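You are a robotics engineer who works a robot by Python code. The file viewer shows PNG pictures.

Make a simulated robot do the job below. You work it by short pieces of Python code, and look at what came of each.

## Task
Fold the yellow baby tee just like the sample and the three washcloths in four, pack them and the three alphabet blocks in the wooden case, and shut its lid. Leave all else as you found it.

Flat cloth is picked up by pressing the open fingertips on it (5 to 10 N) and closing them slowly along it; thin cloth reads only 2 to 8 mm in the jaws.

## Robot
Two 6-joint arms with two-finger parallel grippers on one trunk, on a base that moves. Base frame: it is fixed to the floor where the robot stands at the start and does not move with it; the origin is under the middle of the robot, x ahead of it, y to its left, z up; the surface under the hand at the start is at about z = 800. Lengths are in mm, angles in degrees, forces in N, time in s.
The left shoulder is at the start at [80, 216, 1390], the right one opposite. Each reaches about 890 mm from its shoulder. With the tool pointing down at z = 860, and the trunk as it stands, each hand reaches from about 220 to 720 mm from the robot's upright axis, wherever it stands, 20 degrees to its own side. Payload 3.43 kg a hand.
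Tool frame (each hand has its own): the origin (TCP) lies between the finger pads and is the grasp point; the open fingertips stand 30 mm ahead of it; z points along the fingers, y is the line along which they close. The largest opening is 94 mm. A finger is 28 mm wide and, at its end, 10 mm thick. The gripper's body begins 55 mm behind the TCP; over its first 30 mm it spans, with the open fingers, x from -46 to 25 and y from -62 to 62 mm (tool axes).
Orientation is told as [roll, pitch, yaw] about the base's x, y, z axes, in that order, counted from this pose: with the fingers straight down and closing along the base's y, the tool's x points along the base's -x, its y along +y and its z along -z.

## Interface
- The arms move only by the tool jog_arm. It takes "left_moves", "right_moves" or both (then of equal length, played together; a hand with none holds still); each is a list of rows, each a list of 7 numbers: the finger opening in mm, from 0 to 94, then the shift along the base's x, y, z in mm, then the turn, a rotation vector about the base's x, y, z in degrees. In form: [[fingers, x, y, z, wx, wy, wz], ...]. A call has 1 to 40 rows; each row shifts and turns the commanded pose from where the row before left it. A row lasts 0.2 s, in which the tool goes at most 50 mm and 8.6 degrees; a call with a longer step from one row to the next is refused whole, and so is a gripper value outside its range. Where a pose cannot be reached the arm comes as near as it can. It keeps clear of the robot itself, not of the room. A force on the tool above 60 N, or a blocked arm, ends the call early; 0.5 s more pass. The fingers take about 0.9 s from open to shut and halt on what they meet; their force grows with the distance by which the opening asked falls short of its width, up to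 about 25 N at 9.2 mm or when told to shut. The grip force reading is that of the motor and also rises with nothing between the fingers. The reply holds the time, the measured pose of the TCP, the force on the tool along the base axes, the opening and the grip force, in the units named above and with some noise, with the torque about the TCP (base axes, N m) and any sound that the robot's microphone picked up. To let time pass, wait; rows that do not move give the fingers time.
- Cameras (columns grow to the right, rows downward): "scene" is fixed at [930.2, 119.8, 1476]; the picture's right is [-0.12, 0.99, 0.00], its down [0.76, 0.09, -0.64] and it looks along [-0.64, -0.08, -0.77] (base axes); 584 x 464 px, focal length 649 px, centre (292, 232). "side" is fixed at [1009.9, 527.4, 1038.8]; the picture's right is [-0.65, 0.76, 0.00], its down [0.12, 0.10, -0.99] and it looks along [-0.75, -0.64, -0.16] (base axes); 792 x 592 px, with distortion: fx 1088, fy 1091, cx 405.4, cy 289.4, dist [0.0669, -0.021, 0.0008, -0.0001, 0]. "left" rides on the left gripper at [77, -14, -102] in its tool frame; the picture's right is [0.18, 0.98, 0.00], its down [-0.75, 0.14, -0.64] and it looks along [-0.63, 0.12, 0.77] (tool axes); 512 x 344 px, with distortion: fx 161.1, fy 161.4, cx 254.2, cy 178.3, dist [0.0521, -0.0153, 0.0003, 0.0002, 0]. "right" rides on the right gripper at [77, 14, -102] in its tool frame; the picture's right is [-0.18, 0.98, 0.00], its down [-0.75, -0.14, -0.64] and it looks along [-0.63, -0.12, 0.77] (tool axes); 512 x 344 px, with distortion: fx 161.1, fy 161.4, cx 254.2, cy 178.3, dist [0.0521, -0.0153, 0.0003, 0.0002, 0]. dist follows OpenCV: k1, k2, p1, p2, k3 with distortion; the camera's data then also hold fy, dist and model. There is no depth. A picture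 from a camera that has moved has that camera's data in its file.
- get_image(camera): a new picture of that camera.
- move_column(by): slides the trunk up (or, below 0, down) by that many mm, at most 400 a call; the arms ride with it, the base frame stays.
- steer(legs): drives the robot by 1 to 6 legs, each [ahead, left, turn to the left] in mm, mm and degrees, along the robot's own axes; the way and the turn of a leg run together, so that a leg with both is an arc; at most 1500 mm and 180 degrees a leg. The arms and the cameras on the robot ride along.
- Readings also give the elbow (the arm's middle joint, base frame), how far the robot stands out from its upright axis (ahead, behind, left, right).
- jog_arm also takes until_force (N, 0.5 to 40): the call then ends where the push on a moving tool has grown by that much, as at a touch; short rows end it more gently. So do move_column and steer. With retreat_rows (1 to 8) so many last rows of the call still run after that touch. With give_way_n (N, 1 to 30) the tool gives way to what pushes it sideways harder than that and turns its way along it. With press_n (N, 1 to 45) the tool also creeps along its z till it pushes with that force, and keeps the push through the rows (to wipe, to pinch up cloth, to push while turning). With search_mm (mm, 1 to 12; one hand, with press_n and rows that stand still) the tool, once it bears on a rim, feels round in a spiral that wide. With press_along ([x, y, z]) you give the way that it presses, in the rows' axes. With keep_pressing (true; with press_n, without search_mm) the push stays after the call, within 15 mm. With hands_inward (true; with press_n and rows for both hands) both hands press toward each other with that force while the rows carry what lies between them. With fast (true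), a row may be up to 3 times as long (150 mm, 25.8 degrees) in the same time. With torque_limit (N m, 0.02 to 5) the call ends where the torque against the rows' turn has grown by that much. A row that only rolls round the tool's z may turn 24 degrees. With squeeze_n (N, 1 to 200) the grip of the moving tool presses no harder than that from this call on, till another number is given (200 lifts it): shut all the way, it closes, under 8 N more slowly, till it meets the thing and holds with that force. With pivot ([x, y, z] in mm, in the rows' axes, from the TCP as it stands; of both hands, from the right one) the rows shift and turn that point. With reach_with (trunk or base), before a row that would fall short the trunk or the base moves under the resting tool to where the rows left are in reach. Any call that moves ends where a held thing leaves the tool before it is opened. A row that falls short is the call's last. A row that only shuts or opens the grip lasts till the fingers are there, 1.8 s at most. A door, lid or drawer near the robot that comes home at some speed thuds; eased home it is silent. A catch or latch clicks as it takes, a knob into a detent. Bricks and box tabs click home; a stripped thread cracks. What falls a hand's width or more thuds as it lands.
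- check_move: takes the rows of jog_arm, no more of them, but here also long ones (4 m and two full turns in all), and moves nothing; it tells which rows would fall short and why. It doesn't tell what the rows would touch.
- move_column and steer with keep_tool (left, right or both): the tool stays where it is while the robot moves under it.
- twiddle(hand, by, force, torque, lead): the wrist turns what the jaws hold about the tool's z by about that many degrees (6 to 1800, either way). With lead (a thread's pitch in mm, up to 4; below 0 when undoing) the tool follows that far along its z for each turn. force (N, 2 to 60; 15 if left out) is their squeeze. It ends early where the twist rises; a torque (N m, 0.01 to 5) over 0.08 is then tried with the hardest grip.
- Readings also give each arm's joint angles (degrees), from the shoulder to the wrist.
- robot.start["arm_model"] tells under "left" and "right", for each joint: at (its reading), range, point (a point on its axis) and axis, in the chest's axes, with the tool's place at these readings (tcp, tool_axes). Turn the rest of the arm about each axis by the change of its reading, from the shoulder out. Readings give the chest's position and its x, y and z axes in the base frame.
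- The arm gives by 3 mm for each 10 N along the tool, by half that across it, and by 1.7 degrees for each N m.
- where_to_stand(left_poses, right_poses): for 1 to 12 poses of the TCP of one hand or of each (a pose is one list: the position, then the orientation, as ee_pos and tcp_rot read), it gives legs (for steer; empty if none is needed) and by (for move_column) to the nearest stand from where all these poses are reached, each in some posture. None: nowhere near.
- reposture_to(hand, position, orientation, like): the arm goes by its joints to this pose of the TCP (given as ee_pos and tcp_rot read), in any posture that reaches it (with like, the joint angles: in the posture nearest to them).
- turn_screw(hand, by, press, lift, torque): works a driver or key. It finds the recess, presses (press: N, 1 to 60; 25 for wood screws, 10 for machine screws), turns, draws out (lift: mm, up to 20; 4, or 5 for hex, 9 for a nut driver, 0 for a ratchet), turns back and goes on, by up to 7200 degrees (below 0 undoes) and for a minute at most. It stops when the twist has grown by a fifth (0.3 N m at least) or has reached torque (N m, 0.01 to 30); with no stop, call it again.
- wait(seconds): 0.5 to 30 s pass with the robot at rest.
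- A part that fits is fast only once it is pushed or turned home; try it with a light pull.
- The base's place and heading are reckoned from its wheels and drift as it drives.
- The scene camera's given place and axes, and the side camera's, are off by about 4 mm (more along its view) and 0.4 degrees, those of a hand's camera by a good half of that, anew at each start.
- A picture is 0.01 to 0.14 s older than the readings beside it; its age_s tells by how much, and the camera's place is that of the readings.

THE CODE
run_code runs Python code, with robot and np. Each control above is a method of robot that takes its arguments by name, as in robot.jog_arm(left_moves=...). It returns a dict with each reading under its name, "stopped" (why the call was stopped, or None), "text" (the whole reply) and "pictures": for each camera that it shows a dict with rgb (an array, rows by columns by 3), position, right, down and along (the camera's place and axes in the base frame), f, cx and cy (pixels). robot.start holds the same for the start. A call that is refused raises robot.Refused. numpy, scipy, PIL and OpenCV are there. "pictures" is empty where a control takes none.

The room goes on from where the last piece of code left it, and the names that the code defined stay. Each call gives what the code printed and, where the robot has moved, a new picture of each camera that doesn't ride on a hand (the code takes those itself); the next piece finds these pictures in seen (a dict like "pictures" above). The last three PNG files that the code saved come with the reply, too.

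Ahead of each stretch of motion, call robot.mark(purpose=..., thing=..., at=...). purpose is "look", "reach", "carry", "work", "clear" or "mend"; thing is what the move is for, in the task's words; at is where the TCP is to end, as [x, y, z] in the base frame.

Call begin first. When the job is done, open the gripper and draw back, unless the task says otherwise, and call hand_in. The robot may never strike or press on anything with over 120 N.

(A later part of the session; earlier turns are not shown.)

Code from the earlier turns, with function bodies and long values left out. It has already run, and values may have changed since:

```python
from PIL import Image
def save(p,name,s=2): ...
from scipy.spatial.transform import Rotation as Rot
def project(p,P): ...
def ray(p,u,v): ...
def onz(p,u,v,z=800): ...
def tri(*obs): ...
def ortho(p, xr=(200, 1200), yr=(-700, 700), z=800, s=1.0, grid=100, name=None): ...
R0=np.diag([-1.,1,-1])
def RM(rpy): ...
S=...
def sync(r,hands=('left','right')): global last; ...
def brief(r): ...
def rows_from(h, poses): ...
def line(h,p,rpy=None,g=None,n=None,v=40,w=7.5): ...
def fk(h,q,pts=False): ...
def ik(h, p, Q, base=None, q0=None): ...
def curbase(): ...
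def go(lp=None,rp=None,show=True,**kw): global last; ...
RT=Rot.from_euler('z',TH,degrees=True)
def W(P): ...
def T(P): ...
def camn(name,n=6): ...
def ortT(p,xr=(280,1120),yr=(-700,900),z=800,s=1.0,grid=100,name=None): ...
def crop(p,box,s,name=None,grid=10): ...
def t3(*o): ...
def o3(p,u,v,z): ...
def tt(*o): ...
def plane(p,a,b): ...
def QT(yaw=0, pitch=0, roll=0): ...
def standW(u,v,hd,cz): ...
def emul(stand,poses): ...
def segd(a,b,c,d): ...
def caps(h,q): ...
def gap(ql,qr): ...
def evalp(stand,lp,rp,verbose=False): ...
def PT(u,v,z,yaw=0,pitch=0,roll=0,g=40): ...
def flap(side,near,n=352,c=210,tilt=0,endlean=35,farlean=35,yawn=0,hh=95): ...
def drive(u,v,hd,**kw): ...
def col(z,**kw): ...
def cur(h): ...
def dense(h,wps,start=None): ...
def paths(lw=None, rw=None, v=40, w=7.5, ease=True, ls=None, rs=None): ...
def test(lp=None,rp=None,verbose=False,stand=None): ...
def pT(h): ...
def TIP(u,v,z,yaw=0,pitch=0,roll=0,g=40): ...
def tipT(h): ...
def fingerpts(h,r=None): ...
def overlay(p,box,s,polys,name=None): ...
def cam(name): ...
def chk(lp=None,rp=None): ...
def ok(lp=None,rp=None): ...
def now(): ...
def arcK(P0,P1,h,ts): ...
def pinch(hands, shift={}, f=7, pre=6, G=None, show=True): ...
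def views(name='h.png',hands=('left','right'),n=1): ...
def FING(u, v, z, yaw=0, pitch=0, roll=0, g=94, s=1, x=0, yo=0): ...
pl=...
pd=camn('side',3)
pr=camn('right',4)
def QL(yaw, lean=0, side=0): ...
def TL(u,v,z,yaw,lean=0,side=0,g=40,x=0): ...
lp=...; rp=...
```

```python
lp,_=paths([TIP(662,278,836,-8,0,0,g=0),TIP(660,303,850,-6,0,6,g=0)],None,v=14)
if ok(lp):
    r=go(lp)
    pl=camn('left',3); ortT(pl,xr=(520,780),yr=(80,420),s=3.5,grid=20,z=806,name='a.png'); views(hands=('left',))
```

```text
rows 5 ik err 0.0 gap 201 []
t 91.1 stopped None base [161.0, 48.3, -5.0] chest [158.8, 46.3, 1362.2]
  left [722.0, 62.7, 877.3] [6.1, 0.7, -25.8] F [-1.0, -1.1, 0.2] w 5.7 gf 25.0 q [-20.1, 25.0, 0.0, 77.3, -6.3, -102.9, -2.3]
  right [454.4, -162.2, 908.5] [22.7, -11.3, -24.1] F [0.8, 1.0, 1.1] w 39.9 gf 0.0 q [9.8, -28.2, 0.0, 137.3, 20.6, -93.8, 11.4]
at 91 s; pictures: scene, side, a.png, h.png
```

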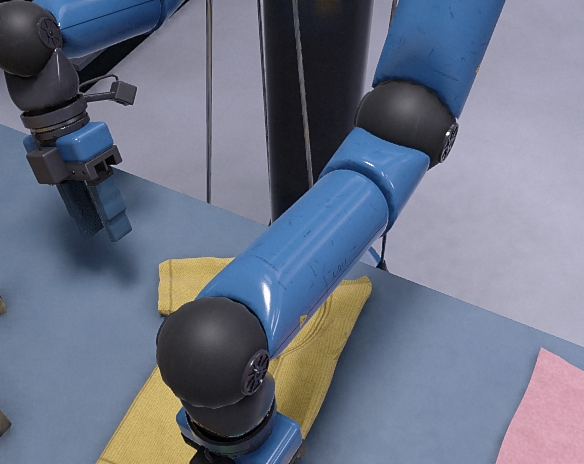

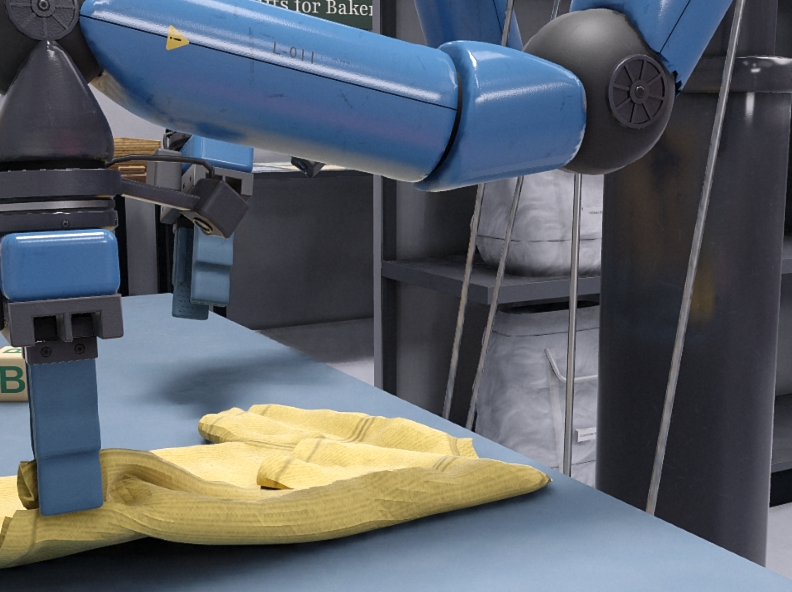

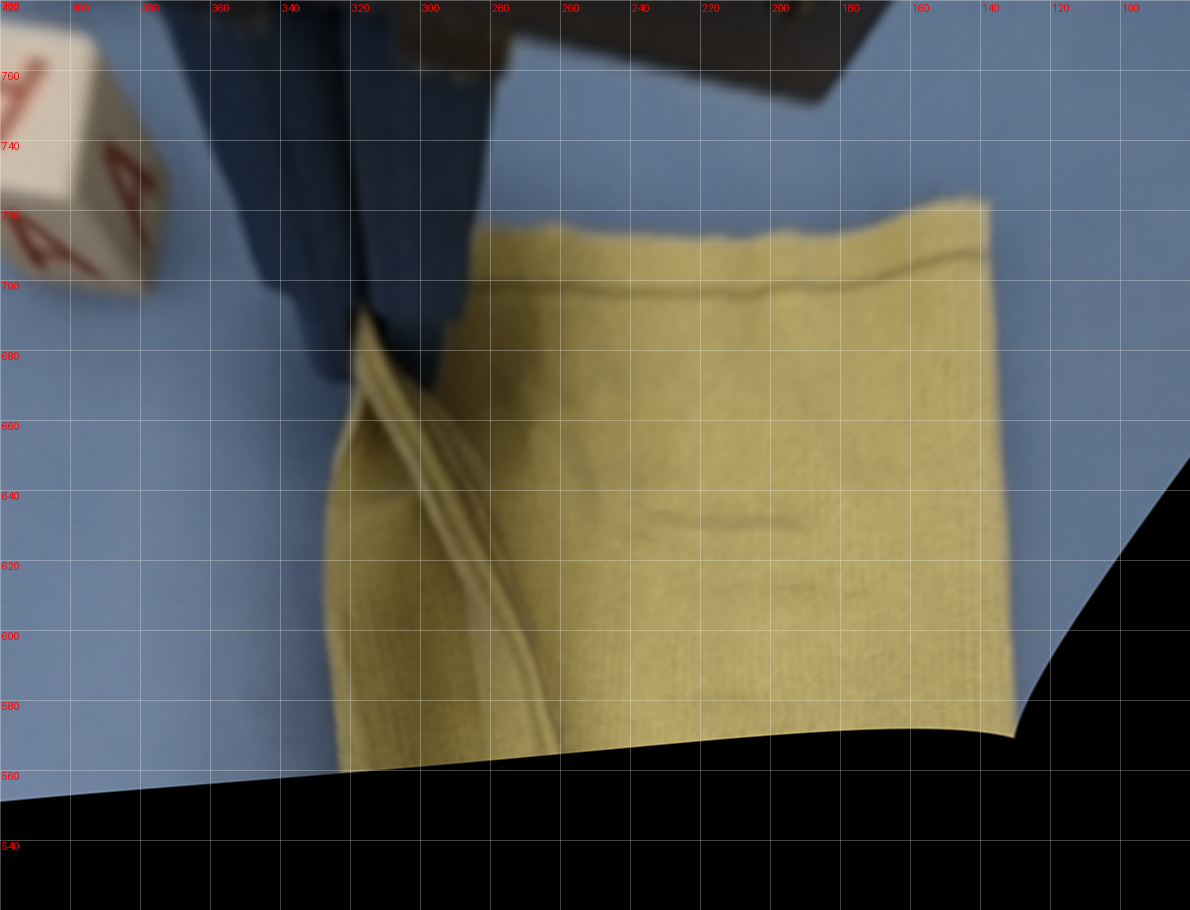

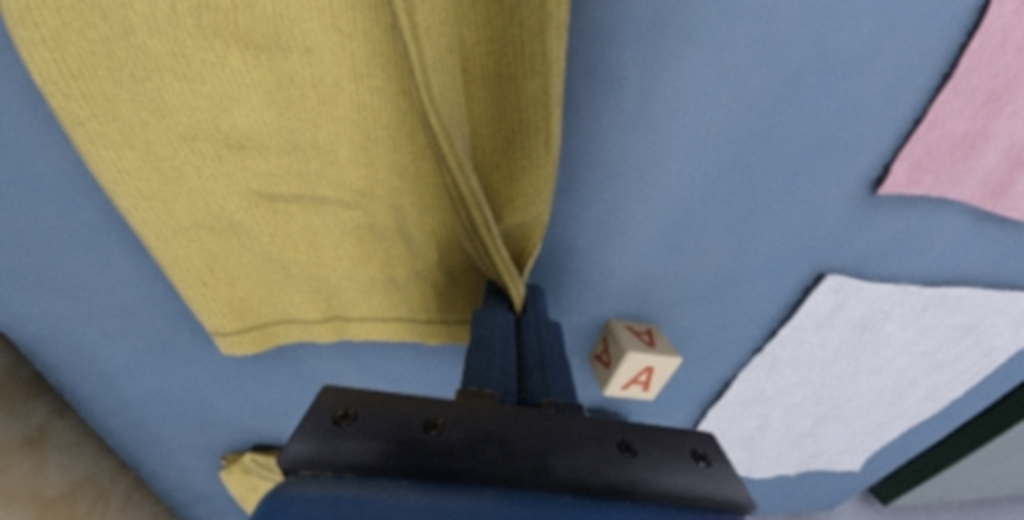

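```python
p,Q,g=cur('left')
lp=[(p,Q,50)]
lp2,_=paths([TIP(650,305,880,-4,0,0,g=60)],None,v=20,ls=lp[-1])
r=go(lp+lp2)
pl=camn('left',3); ortT(pl,xr=(520,780),yr=(80,420),s=3.5,grid=20,z=810,name='a.png'); views(hands=('left',))
```

```text
t 92.9 stopped None base [161.0, 48.3, -5.0] chest [158.8, 46.6, 1362.2]
  left [714.0, 71.0, 907.6] [0.2, -0.1, -23.6] F [0.6, 0.7, -0.2] w 60.0 gf 0.0 q [-17.1, 23.8, 0.0, 85.0, -0.2, -108.7, -1.7]
  right [454.4, -162.0, 908.5] [22.7, -11.3, -24.1] F [0.7, 1.0, 1.1] w 39.9 gf 0.0 q [9.8, -28.2, 0.0, 137.2, 20.6, -93.8, 11.4]
at 93 s; pictures: scene, side, a.png, h.png
```

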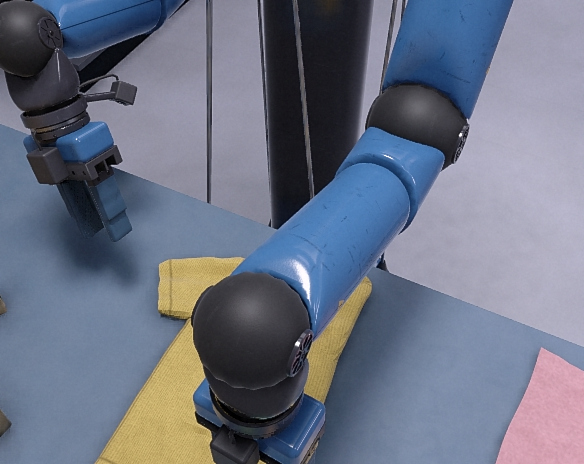

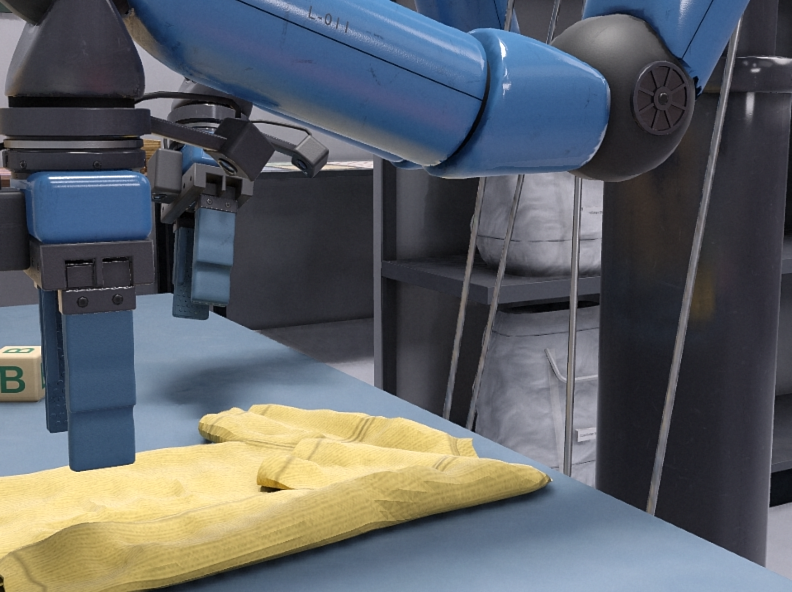

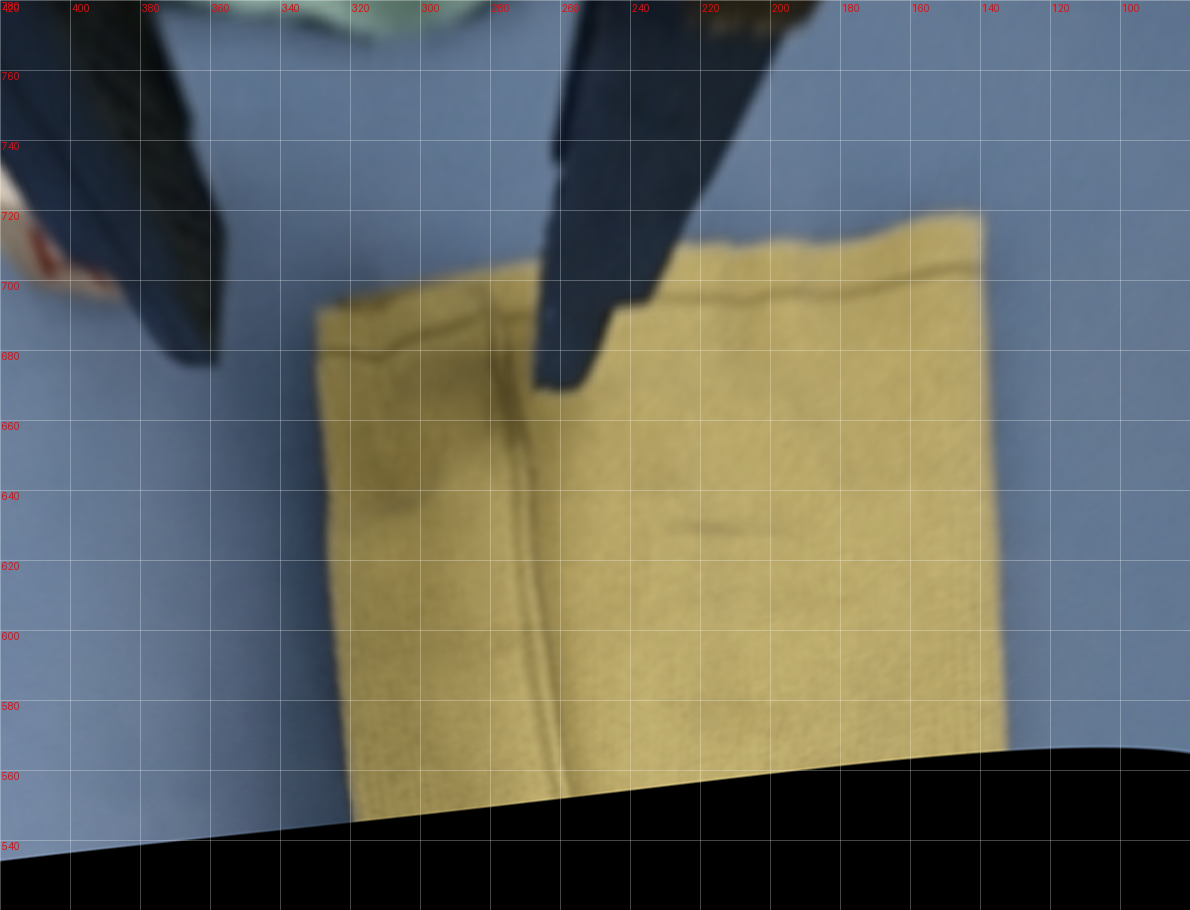

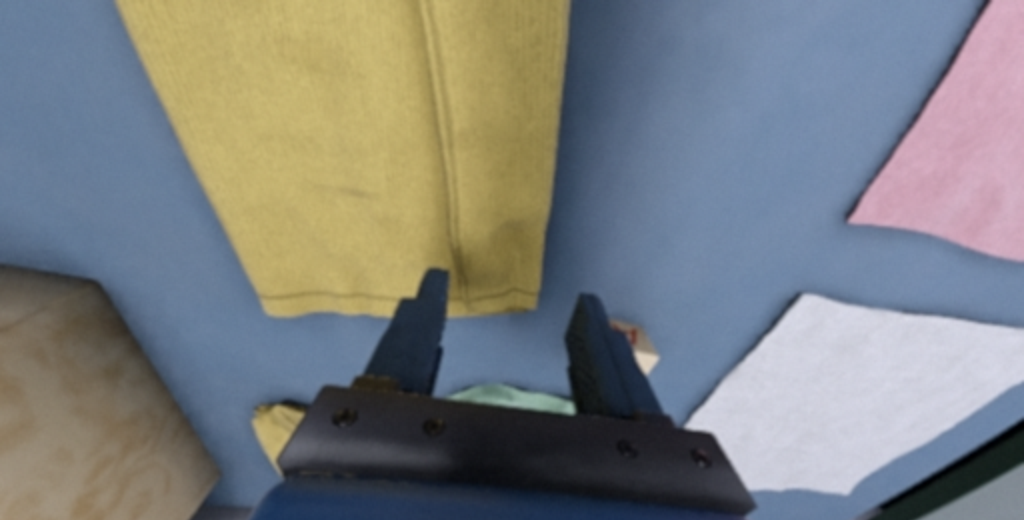

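```python
robot.mark(purpose='reach',thing='yellow baby tee',at=list(TIP(480,70,803)[0]))
r=col(1425); r=drive(122,262,0)
ps=camn('scene',3); pd=camn('side',2)
F=fingerpts('left')+fingerpts('right')
def fcheck(name='f.png'):
    F=fingerpts('left')+fingerpts('right'); im=Image.new('RGB',(1600,1280)); k=0
    for j,c in enumerate(('scene','side')):
        p=camn(c,2)
        for i,h in enumerate(('left','right')):
            uv=project(p,np.vstack(fingerpts(h))).mean(0)
            if not np.isfinite(uv).all(): continue
            b=(int(uv[0])-50,int(uv[1])-50,int(uv[0])+50,int(uv[1])+30)
            im.paste(overlay(p,b,8,F),(800*i,640*j))
    im.save(name)
fcheck()
ortT(ps,xr=(300,780),yr=(-60,500),s=2.5,grid=50,z=808,name='a.png')
pr=camn('right',4); ortT(pr,xr=(330,630),yr=(-20,340),s=3.5,grid=20,z=808,name='b.png')
```

```text
t 94.2 stopped None base [161.0, 48.3, -5.0] chest [158.8, 46.3, 1424.9]
  left [713.8, 71.0, 969.6] [0.2, 0.0, -23.6] F [0.3, -0.7, -0.1] w 60.0 gf 0.1 q [-17.1, 23.8, 0.0, 84.9, -0.2, -108.7, -1.8]
  right [454.0, -162.5, 971.4] [22.7, -11.3, -24.1] F [-2.2, 1.1, 1.8] w 39.9 gf 0.1 q [9.9, -28.2, 0.0, 137.3, 20.6, -93.9, 11.3]
t 95.9 stopped None base [200.6, 200.9, -19.6] chest [196.5, 199.2, 1424.8]
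  left [740.4, 83.3, 970.7] [0.3, 0.0, -38.4] F [-0.1, 0.7, 1.1] w 60.0 gf 0.0 q [-17.1, 23.8, 0.0, 84.9, -0.2, -108.8, -1.8]
  right [429.9, -76.5, 971.6] [22.9, -11.3, -38.9] F [-0.5, -1.6, 1.0] w 39.9 gf 0.1 q [9.9, -28.2, 0.0, 137.4, 20.6, -94.0, 11.3]
stand [122. 256.] -0.1
at 96 s; pictures: scene, side, f.png, a.png, b.png
```

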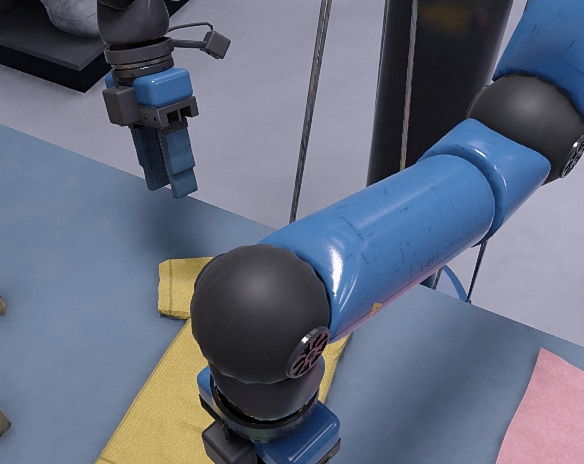

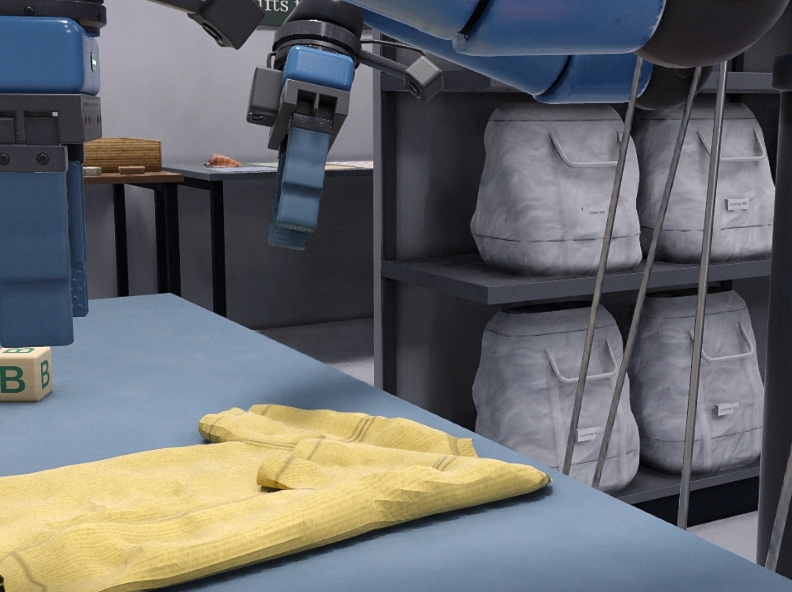

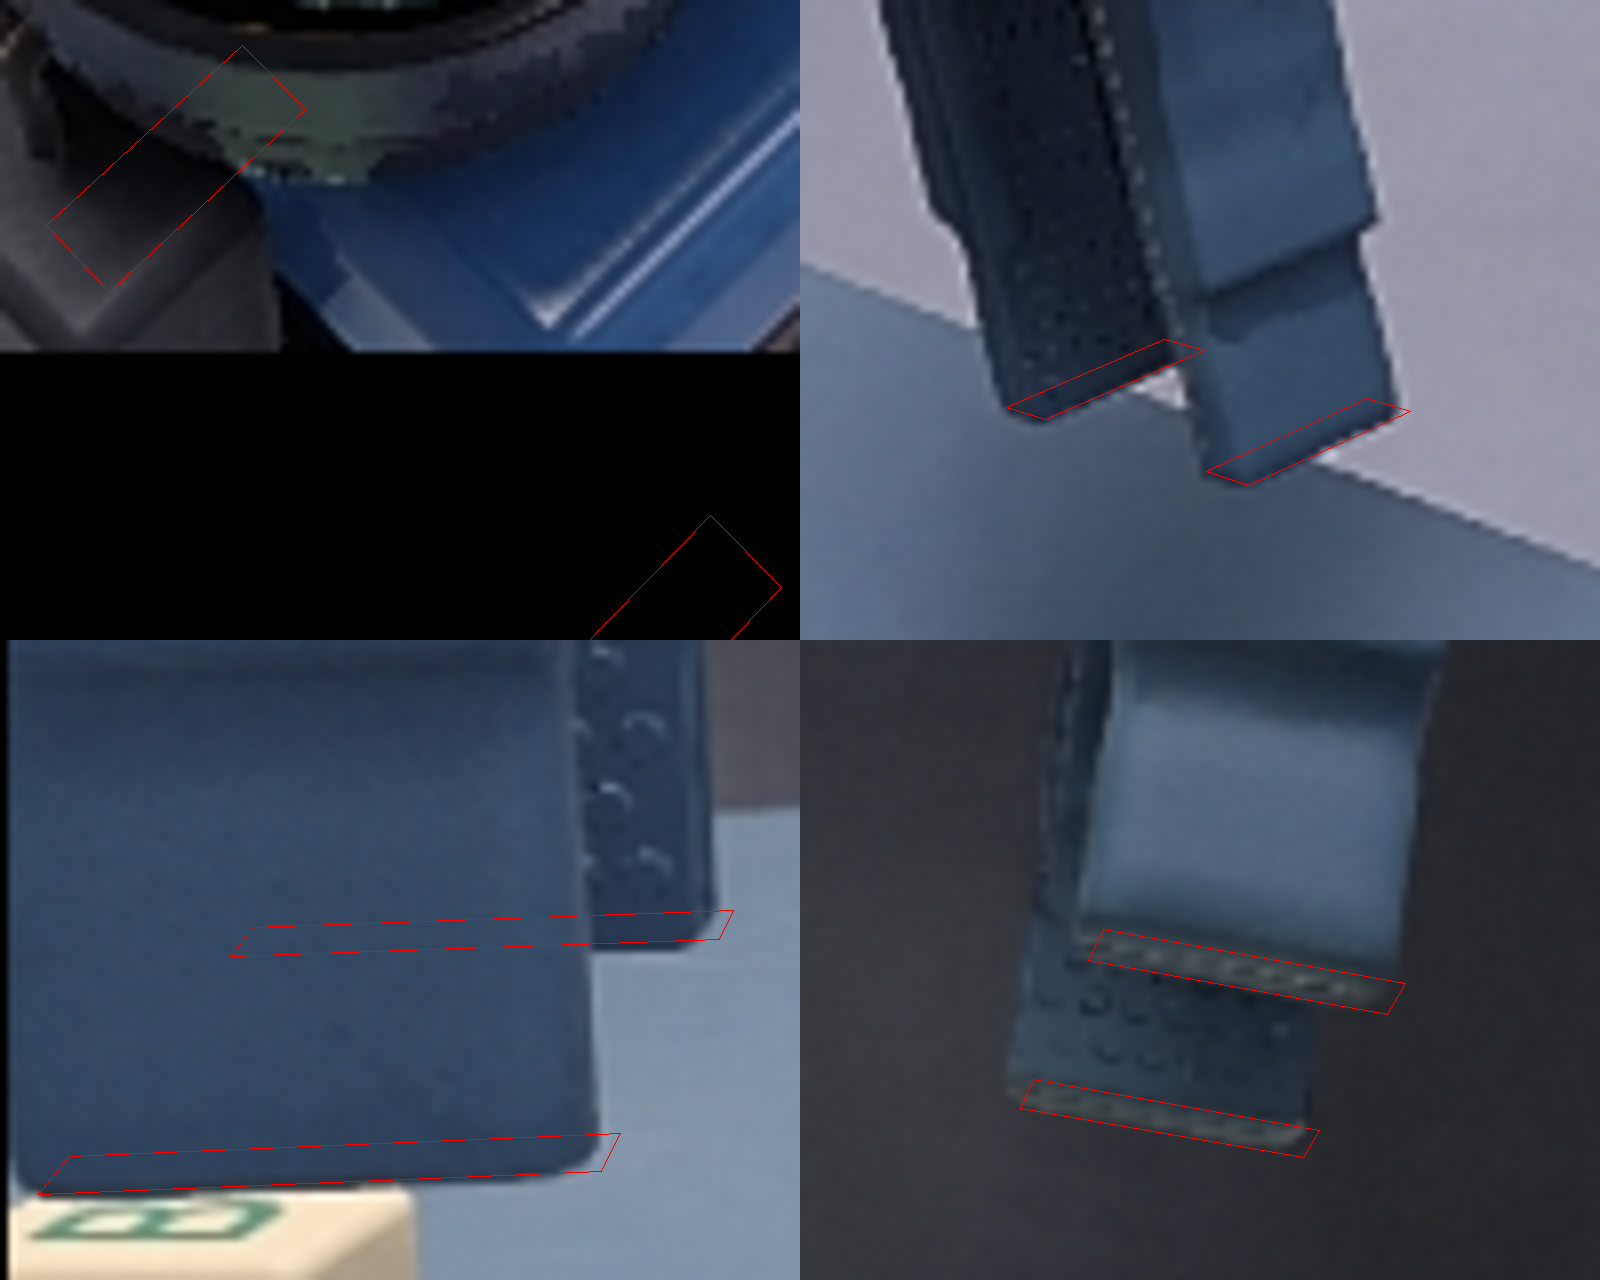

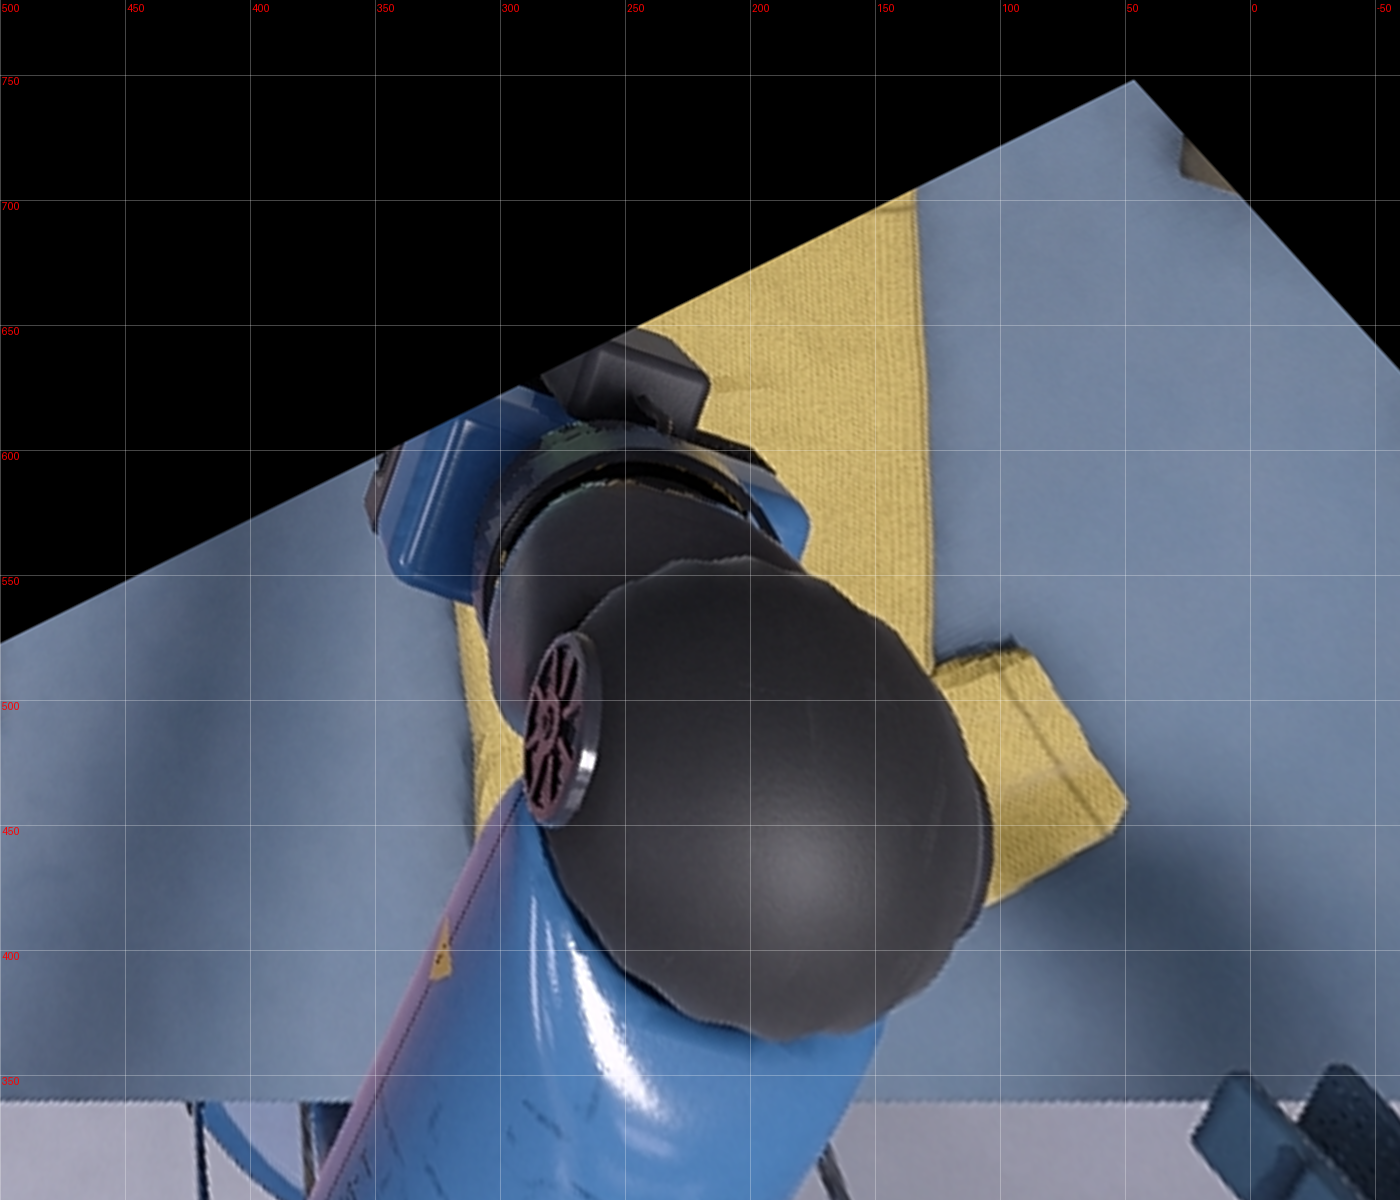

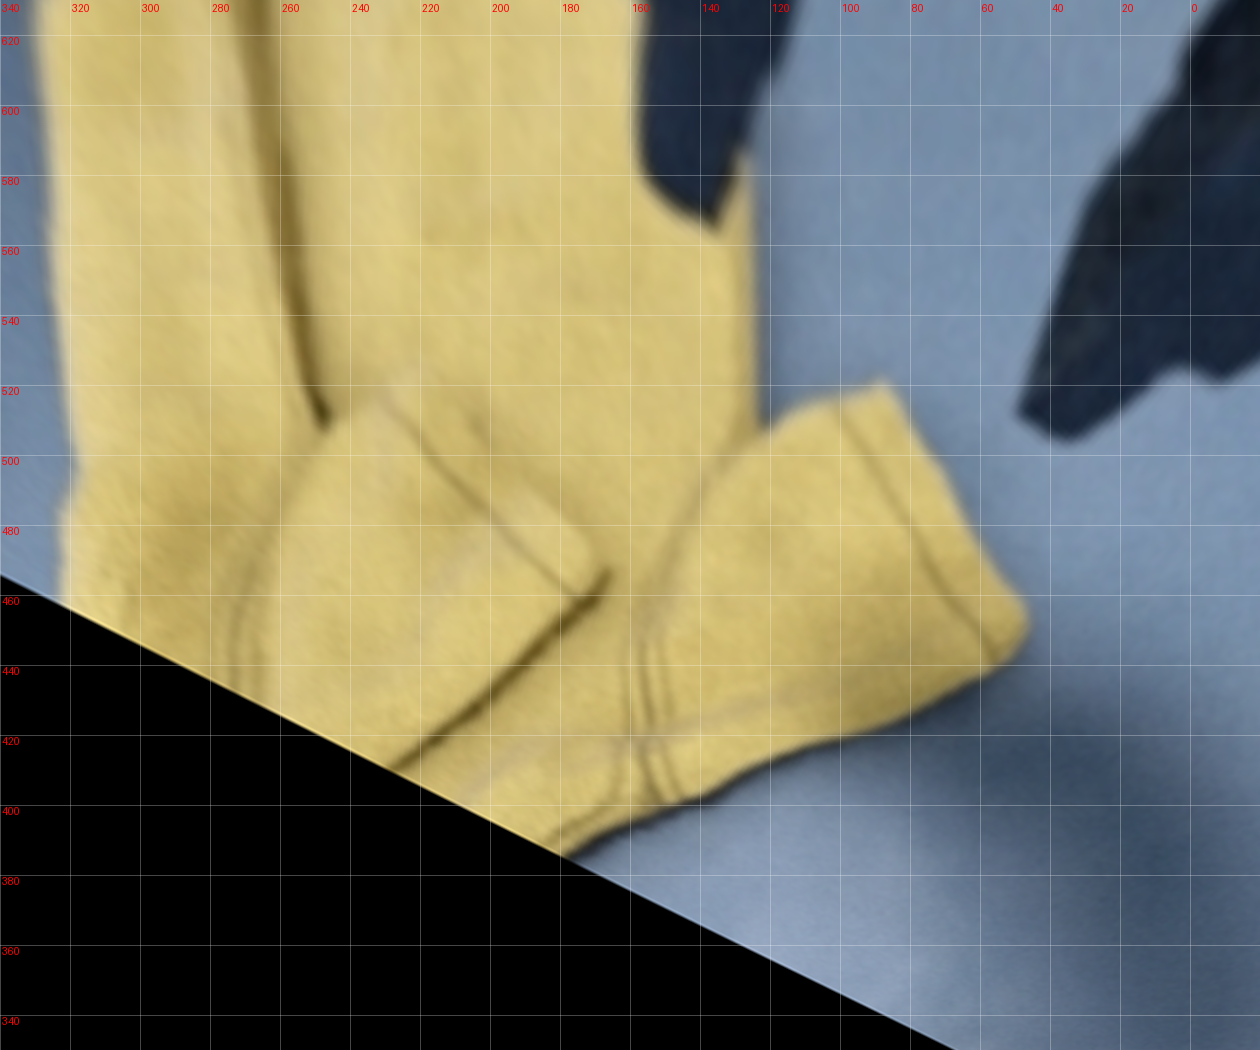

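```python
ts=np.linspace(0,1,7)[1:]
def foldR(a0,a1,h,l0,l1,y0,y1):
    return [TL(*q,y0+(y1-y0)*t,l0+(l1-l0)*t,g=0,x=-14) for q,t in zip(arcK(a0,a1,h,ts),ts)]
park=TIP(500,570,900,-20,-5,g=50)
g0=TL(482,78,803,-62,50,g=38,x=-14)
for l1,y1 in((-42,-90),(-42,-75),(-45,-65)):
    B=foldR([482,78,803],[474,244,866],62,50,l1,-62,y1)
    print(l1,y1); test([park]*7,[g0]+B); 
lp,rp=paths([TIP(600,470,930,-20,-5,g=55),park],[TL(470,68,870,-45,36,g=38,x=-14),TL(482,78,822,-62,50,g=38,x=-14)],v=36)
if ok(lp,rp):
    r=go(lp,rp); views(hands=('right',))
    ps=camn('scene',2); ortT(ps,xr=(300,780),yr=(-60,500),s=2.5,grid=50,z=810,name='a.png')
```

```text
-42 -90
rows 7 ik err 15.8 gap 31 [(5, 0, 12), (6, 0, 16)]
-42 -75
rows 7 ik err 0.5 gap 51 []
-45 -65
rows 7 ik err 0.0 gap 56 []
rows 13 ik err 44.5 gap 235 [(4, 0, 10), (5, 0, 23), (6, 0, 35), (7, 0, 45), (8, 0, 41), (9, 0, 32), (10, 0, 22), (11, 0, 11), (12, 0, 5)]
right hand would fall short: row 5, 6, 7, 8 (row 5: joint 5 at its end (1 is at the shoulder); short by 7.0 mm and 5.0 degrees; the last pose is in reach with the trunk moved by 50.0 mm; with reach_with the robot looks for a place from which the rows are in reach)
at 96 s; pictures: scene, side
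```

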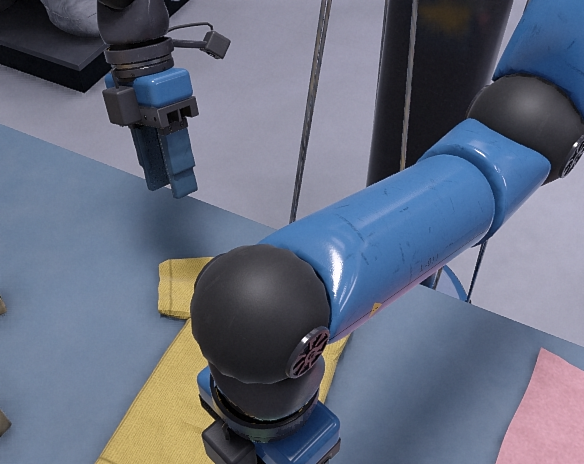

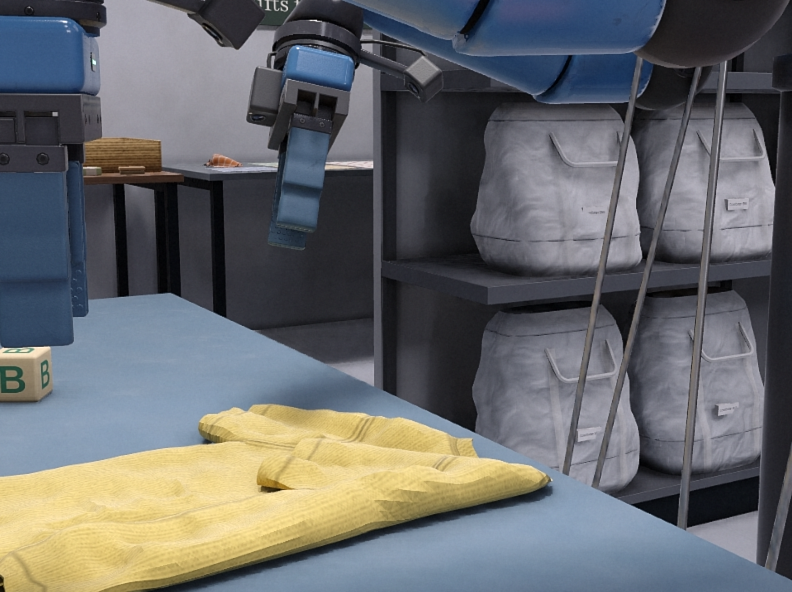

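```python
g0=TL(482,82,803,-76,47,g=38,x=-14)
B=foldR([482,82,803],[474,242,864],60,47,-45,-76,-68)
test([park]*7,[g0]+B)
lp,rp=paths([TIP(600,470,930,-20,-5,g=55),park],[TIP(462,75,875,-50,-4,32,g=38),TL(482,82,822,-76,47,g=38,x=-14)],v=36)
if ok(lp,rp):
    r=go(lp,rp); views(hands=('right',))
    ps=camn('scene',2); ortT(ps,xr=(300,780),yr=(-60,500),s=2.5,grid=50,z=810,name='a.png')
```

```text
rows 7 ik err 0.0 gap 59 []
rows 12 ik err 0.0 gap 243 []
t 99.3 stopped None base [200.6, 200.9, -19.6] chest [198.6, 202.3, 1424.8]
  left [660.9, 373.4, 929.3] [1.5, -4.9, -39.4] F [1.0, -1.3, 0.5] w 49.5 gf 0.1 q [19.8, -7.9, 0.0, 117.7, 2.0, -105.1, -39.0]
  right [481.6, -93.9, 853.2] [0.0, 47.1, -95.3] F [-0.7, -1.5, 0.2] w 39.9 gf 0.1 q [19.5, -1.1, 0.0, 85.3, 40.3, -109.6, 61.4]
at 99 s; pictures: scene, side, h.png, a.png
```

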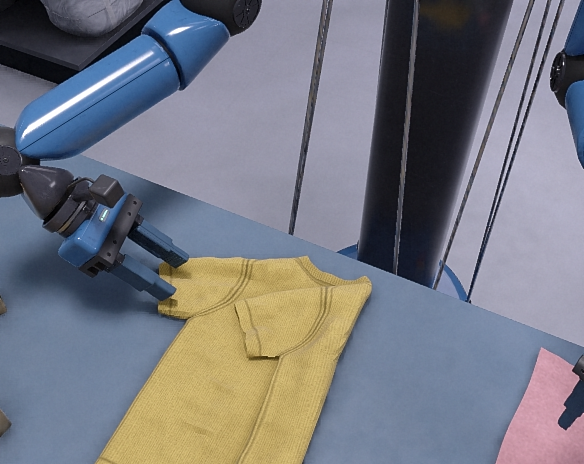

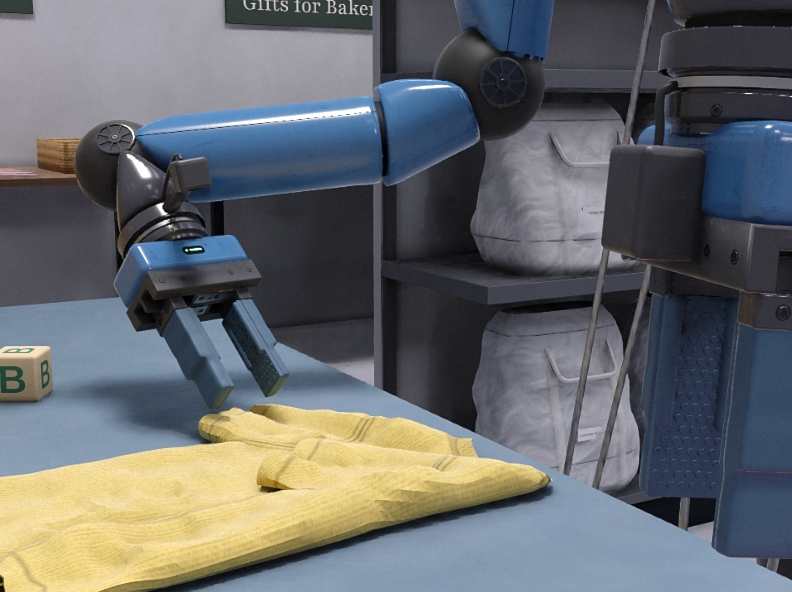

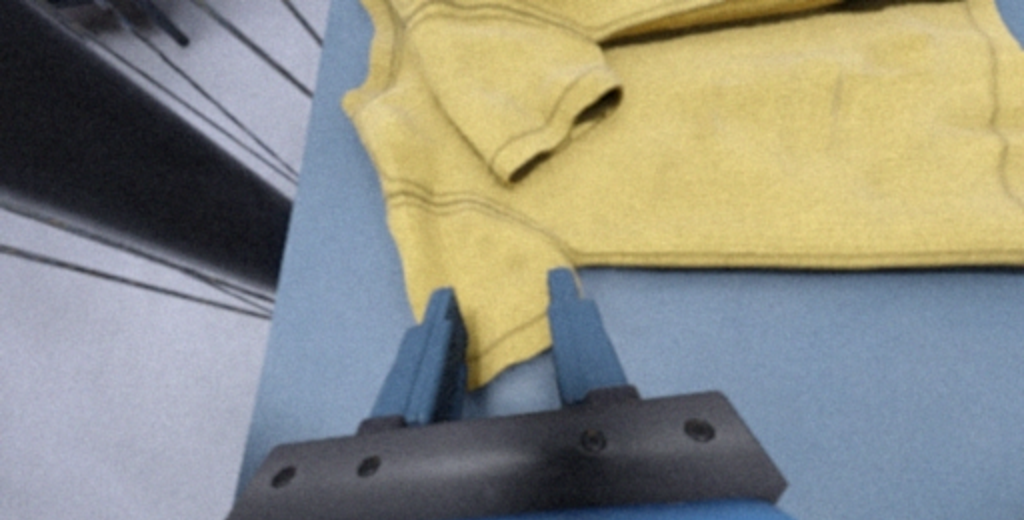

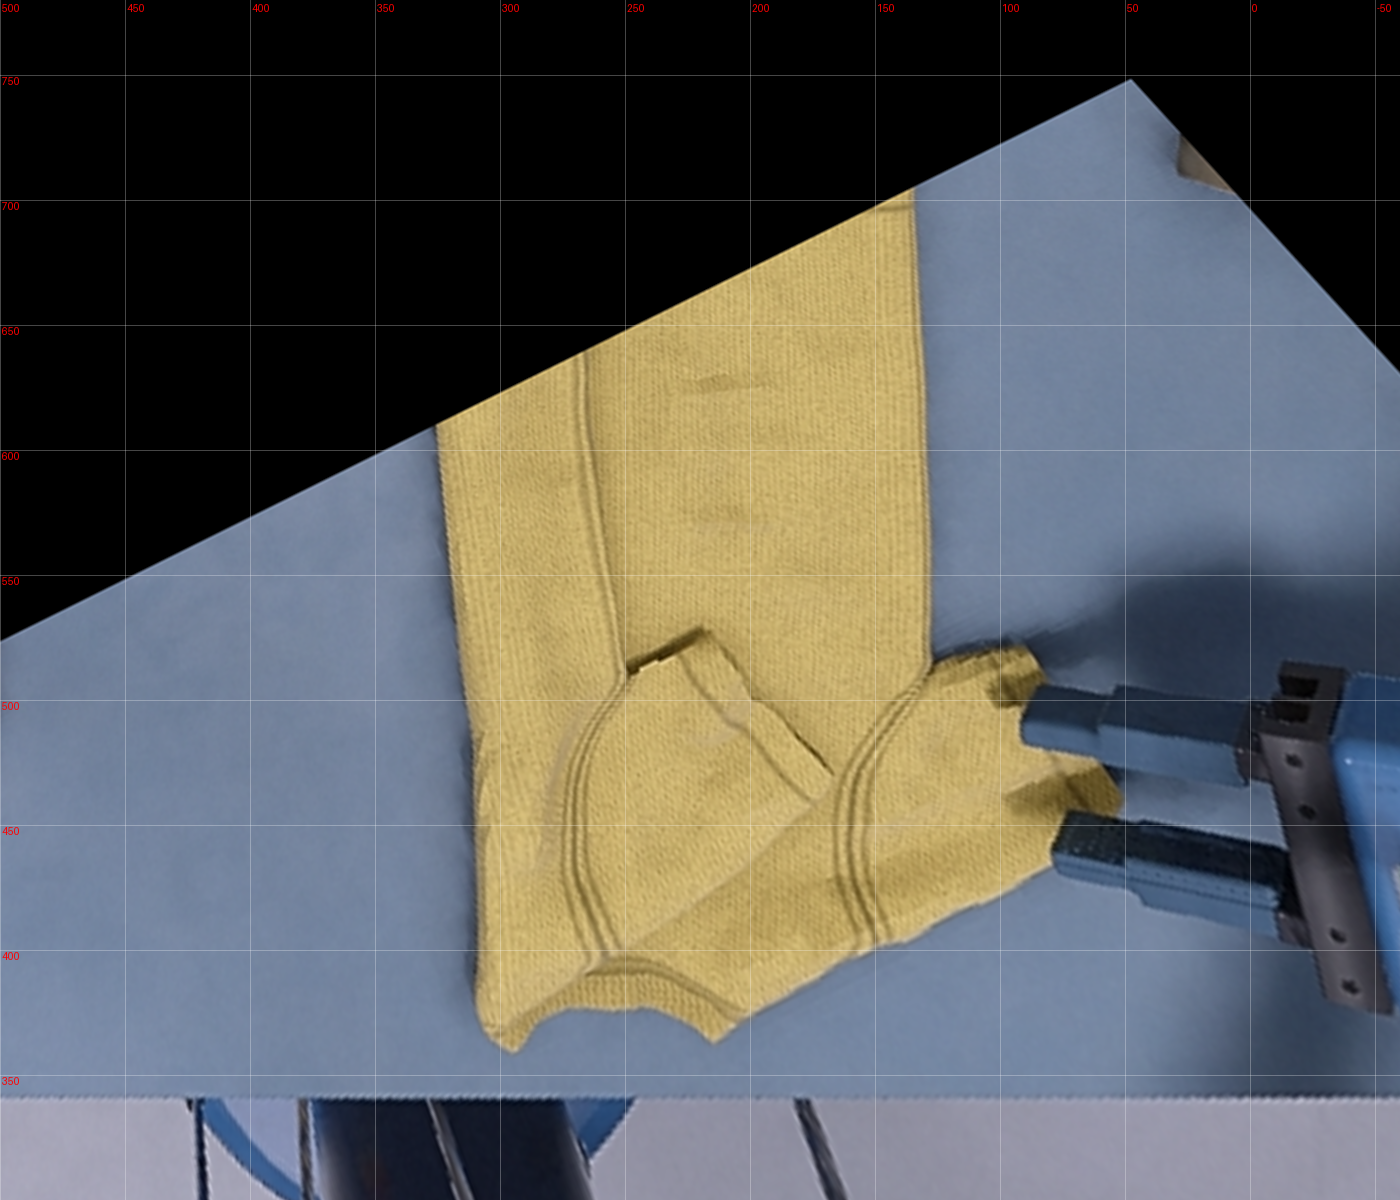

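```python
def pinch(hands,shift={},f=7,pre=6,show=True,along=None):
    kw=dict(press_n=f); 
    if along is not None: kw['press_along']=along
    a={h:[cur(h)]*pre for h in hands}
    r=go(a.get('left'),a.get('right'),show=False,**kw)
    k=0
    while min(r[h+'_wrist_force'][2] for h in hands)<f-3.5 and k<3:
        a={h:[cur(h)]*4 for h in hands}; r=go(a.get('left'),a.get('right'),show=False,**kw); k+=1
    print('touch',k,[(h,tipT(h).tolist(),r[h+'_wrist_force']) for h in hands])
    g0=max(S[h]['g'] for h in hands); n=max(4,int(round(g0/6)))
    a={}
    for h in hands:
        p,Q,g=cur(h); d=W(np.r_[shift.get(h,[0,0]),0])
        a[h]=[(p+d*t,Q,g*(1-t)) for t in np.arange(1,n+1)/n]; a[h]+=[a[h][-1]]*3
    r=go(a.get('left'),a.get('right'),show=show,**kw); return r
_,rp=paths(None,[TL(482,83,806,-76,47,g=38,x=-14)],v=10)
go(None,rp,show=False)
r=pinch(('right',),{'right':[3,1]},along=[0,0,-1]); views(hands=('right',))
```

```text
touch 0 [('right', [480.3, 94.6, 812.0], [-1.6, -0.1, 7.7])]
t 105.5 stopped None base [200.5, 200.9, -19.6] chest [198.0, 202.9, 1424.8]
  left [660.6, 373.8, 929.5] [1.5, -4.9, -39.4] F [1.0, -1.3, 0.6] w 49.5 gf 0.0 q [19.8, -7.9, 0.0, 117.7, 2.0, -105.1, -39.0]
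  right [484.7, -93.1, 832.4] [-0.1, 47.1, -95.2] F [-2.0, -1.9, 6.3] w 3.6 gf 24.8 q [19.1, 0.3, 0.0, 79.8, 39.6, -106.4, 59.0]
at 106 s; pictures: scene, side, h.png
```

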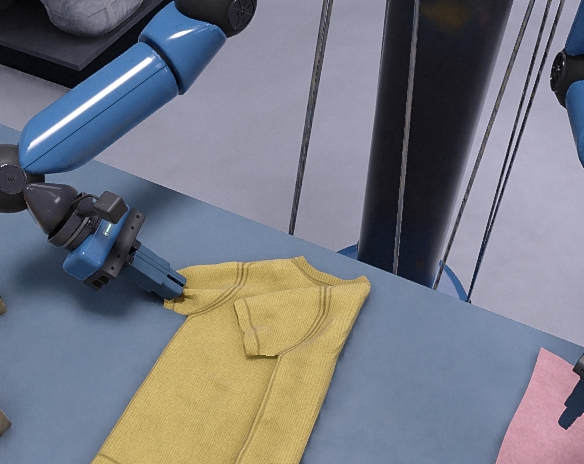

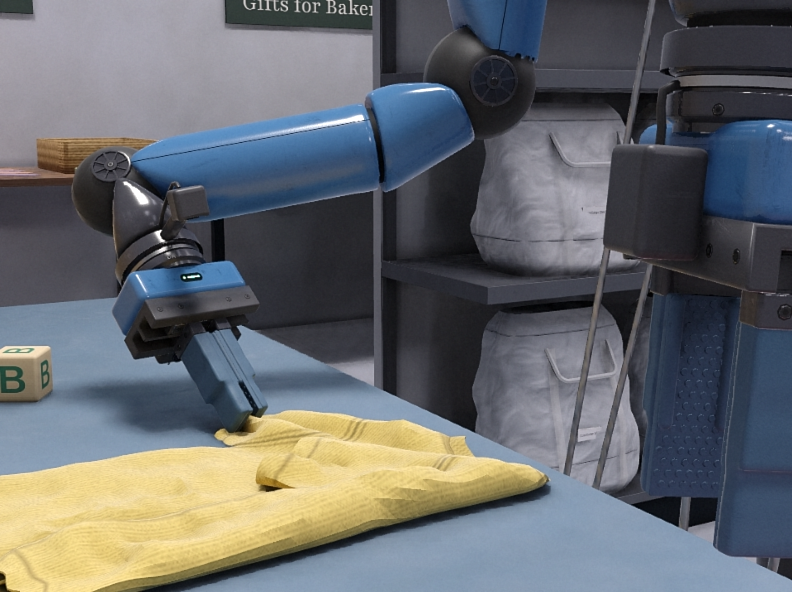

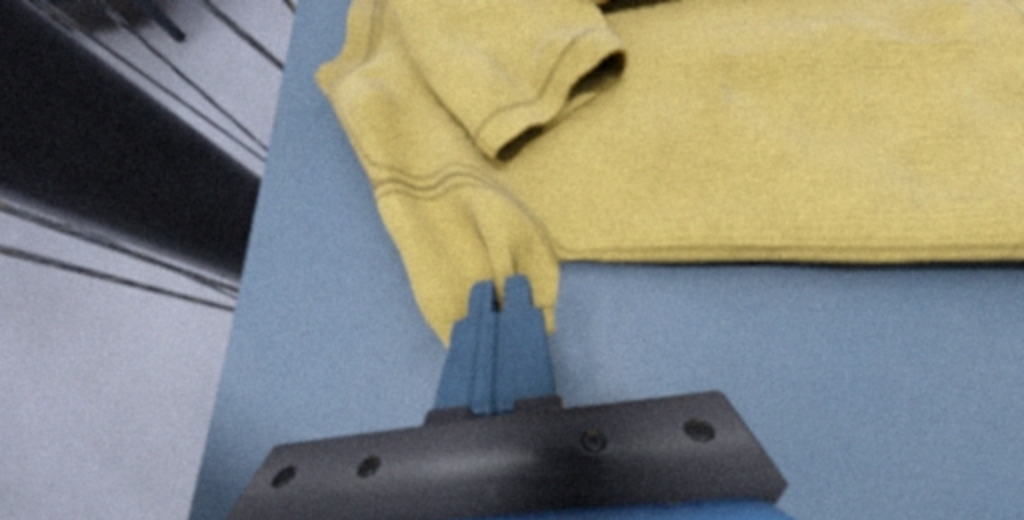

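```python
def ptT(h,x=0): return np.round(T(S[h]['p']+(S[h]['R'].as_matrix()@R0)@np.array([x,0,30])),1)
a0=ptT('right',-14); print(a0)
B=[]
for t in np.linspace(0,1,7)[1:]:
    a=np.radians(138*t); rad=(174-a0[1])*(1-t)+76*t
    B.append(TL(a0[0]-8*t,174-rad*np.cos(a),804+rad*np.sin(a),-76+8*t,47-92*t,g=0,x=-14))
print(np.round(T(B[-1][0])))
robot.mark(purpose='work',thing='yellow baby tee',at=list(B[-1][0]))
_,rp=paths(None,B,v=20,w=6)
if ok(None,rp):
    r=go(None,rp); views()
    ps=camn('scene',2); ortT(ps,xr=(300,780),yr=(-60,500),s=2.5,grid=50,z=810,name='a.png')
```

```text
[484.9  86.1 801.7]
[465. 259. 866.]
rows 17 ik err 0.0 gap 69 []
right hand would fall short: row 16, 17 (row 16: the arm would meet the robot's body; short by 5.0 mm and 2.0 degrees; no clear posture reaches the last pose from here; it does with the base 0.0 mm ahead and 100.0 to the left; it does with the tool turned by [10.0, 8.0, -7.0] degrees about the base axes; with reach_with the robot looks for a place from which the rows are in reach)
at 106 s; pictures: scene, side
```

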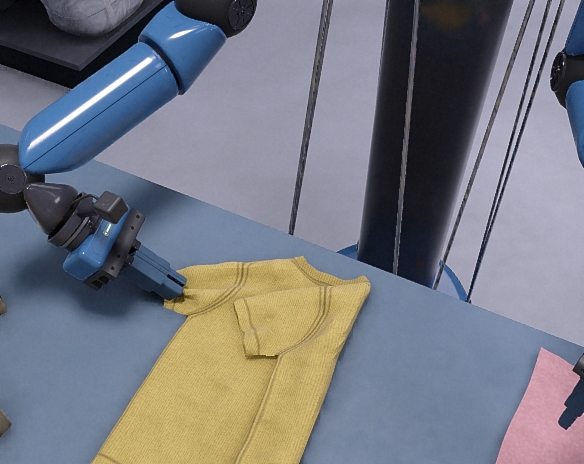

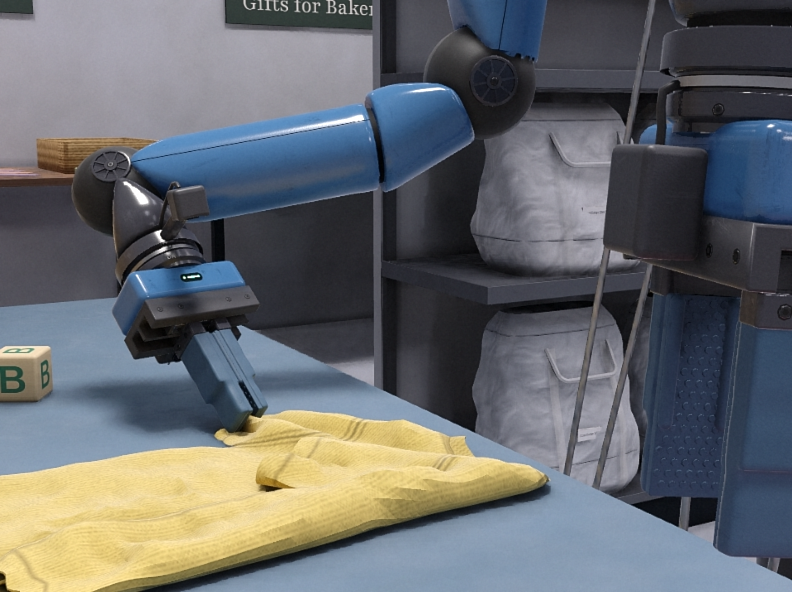

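```python
done=False
for y1,l1 in((-78,-43),(-76,-40),(-78,-38),(-75,-35)):
    B=[]
    for t in np.linspace(0,1,7)[1:]:
        a=np.radians(135*t); rad=(174-a0[1])*(1-t)+76*t
        B.append(TL(a0[0]-6*t,174-rad*np.cos(a),804+rad*np.sin(a),-76+(y1+76)*t,47+(l1-47)*t,g=0,x=-14))
    _,rp=paths(None,B,v=20,w=6)
    if ok(None,rp):
        print(y1,l1); r=go(None,rp); views(); done=True
        ps=camn('scene',2); ortT(ps,xr=(300,780),yr=(-60,500),s=2.5,grid=50,z=810,name='a.png'); break
```

```text
rows 17 ik err 0.0 gap 56 []
-78 -43
t 109.4 stopped None base [200.6, 200.9, -19.6] chest [198.6, 202.5, 1424.8]
  left [661.3, 373.3, 929.1] [1.5, -4.9, -39.4] F [0.8, -0.8, 0.2] w 49.5 gf 0.1 q [19.8, -7.9, 0.0, 117.6, 2.0, -105.0, -39.0]
  right [532.3, 85.9, 867.8] [0.3, -43.3, -97.9] F [0.4, 0.7, 3.2] w 3.6 gf 24.9 q [-55.5, 12.9, 0.0, 72.4, -33.1, -114.2, 127.7]
at 109 s; pictures: scene, side, h.png, a.png
```

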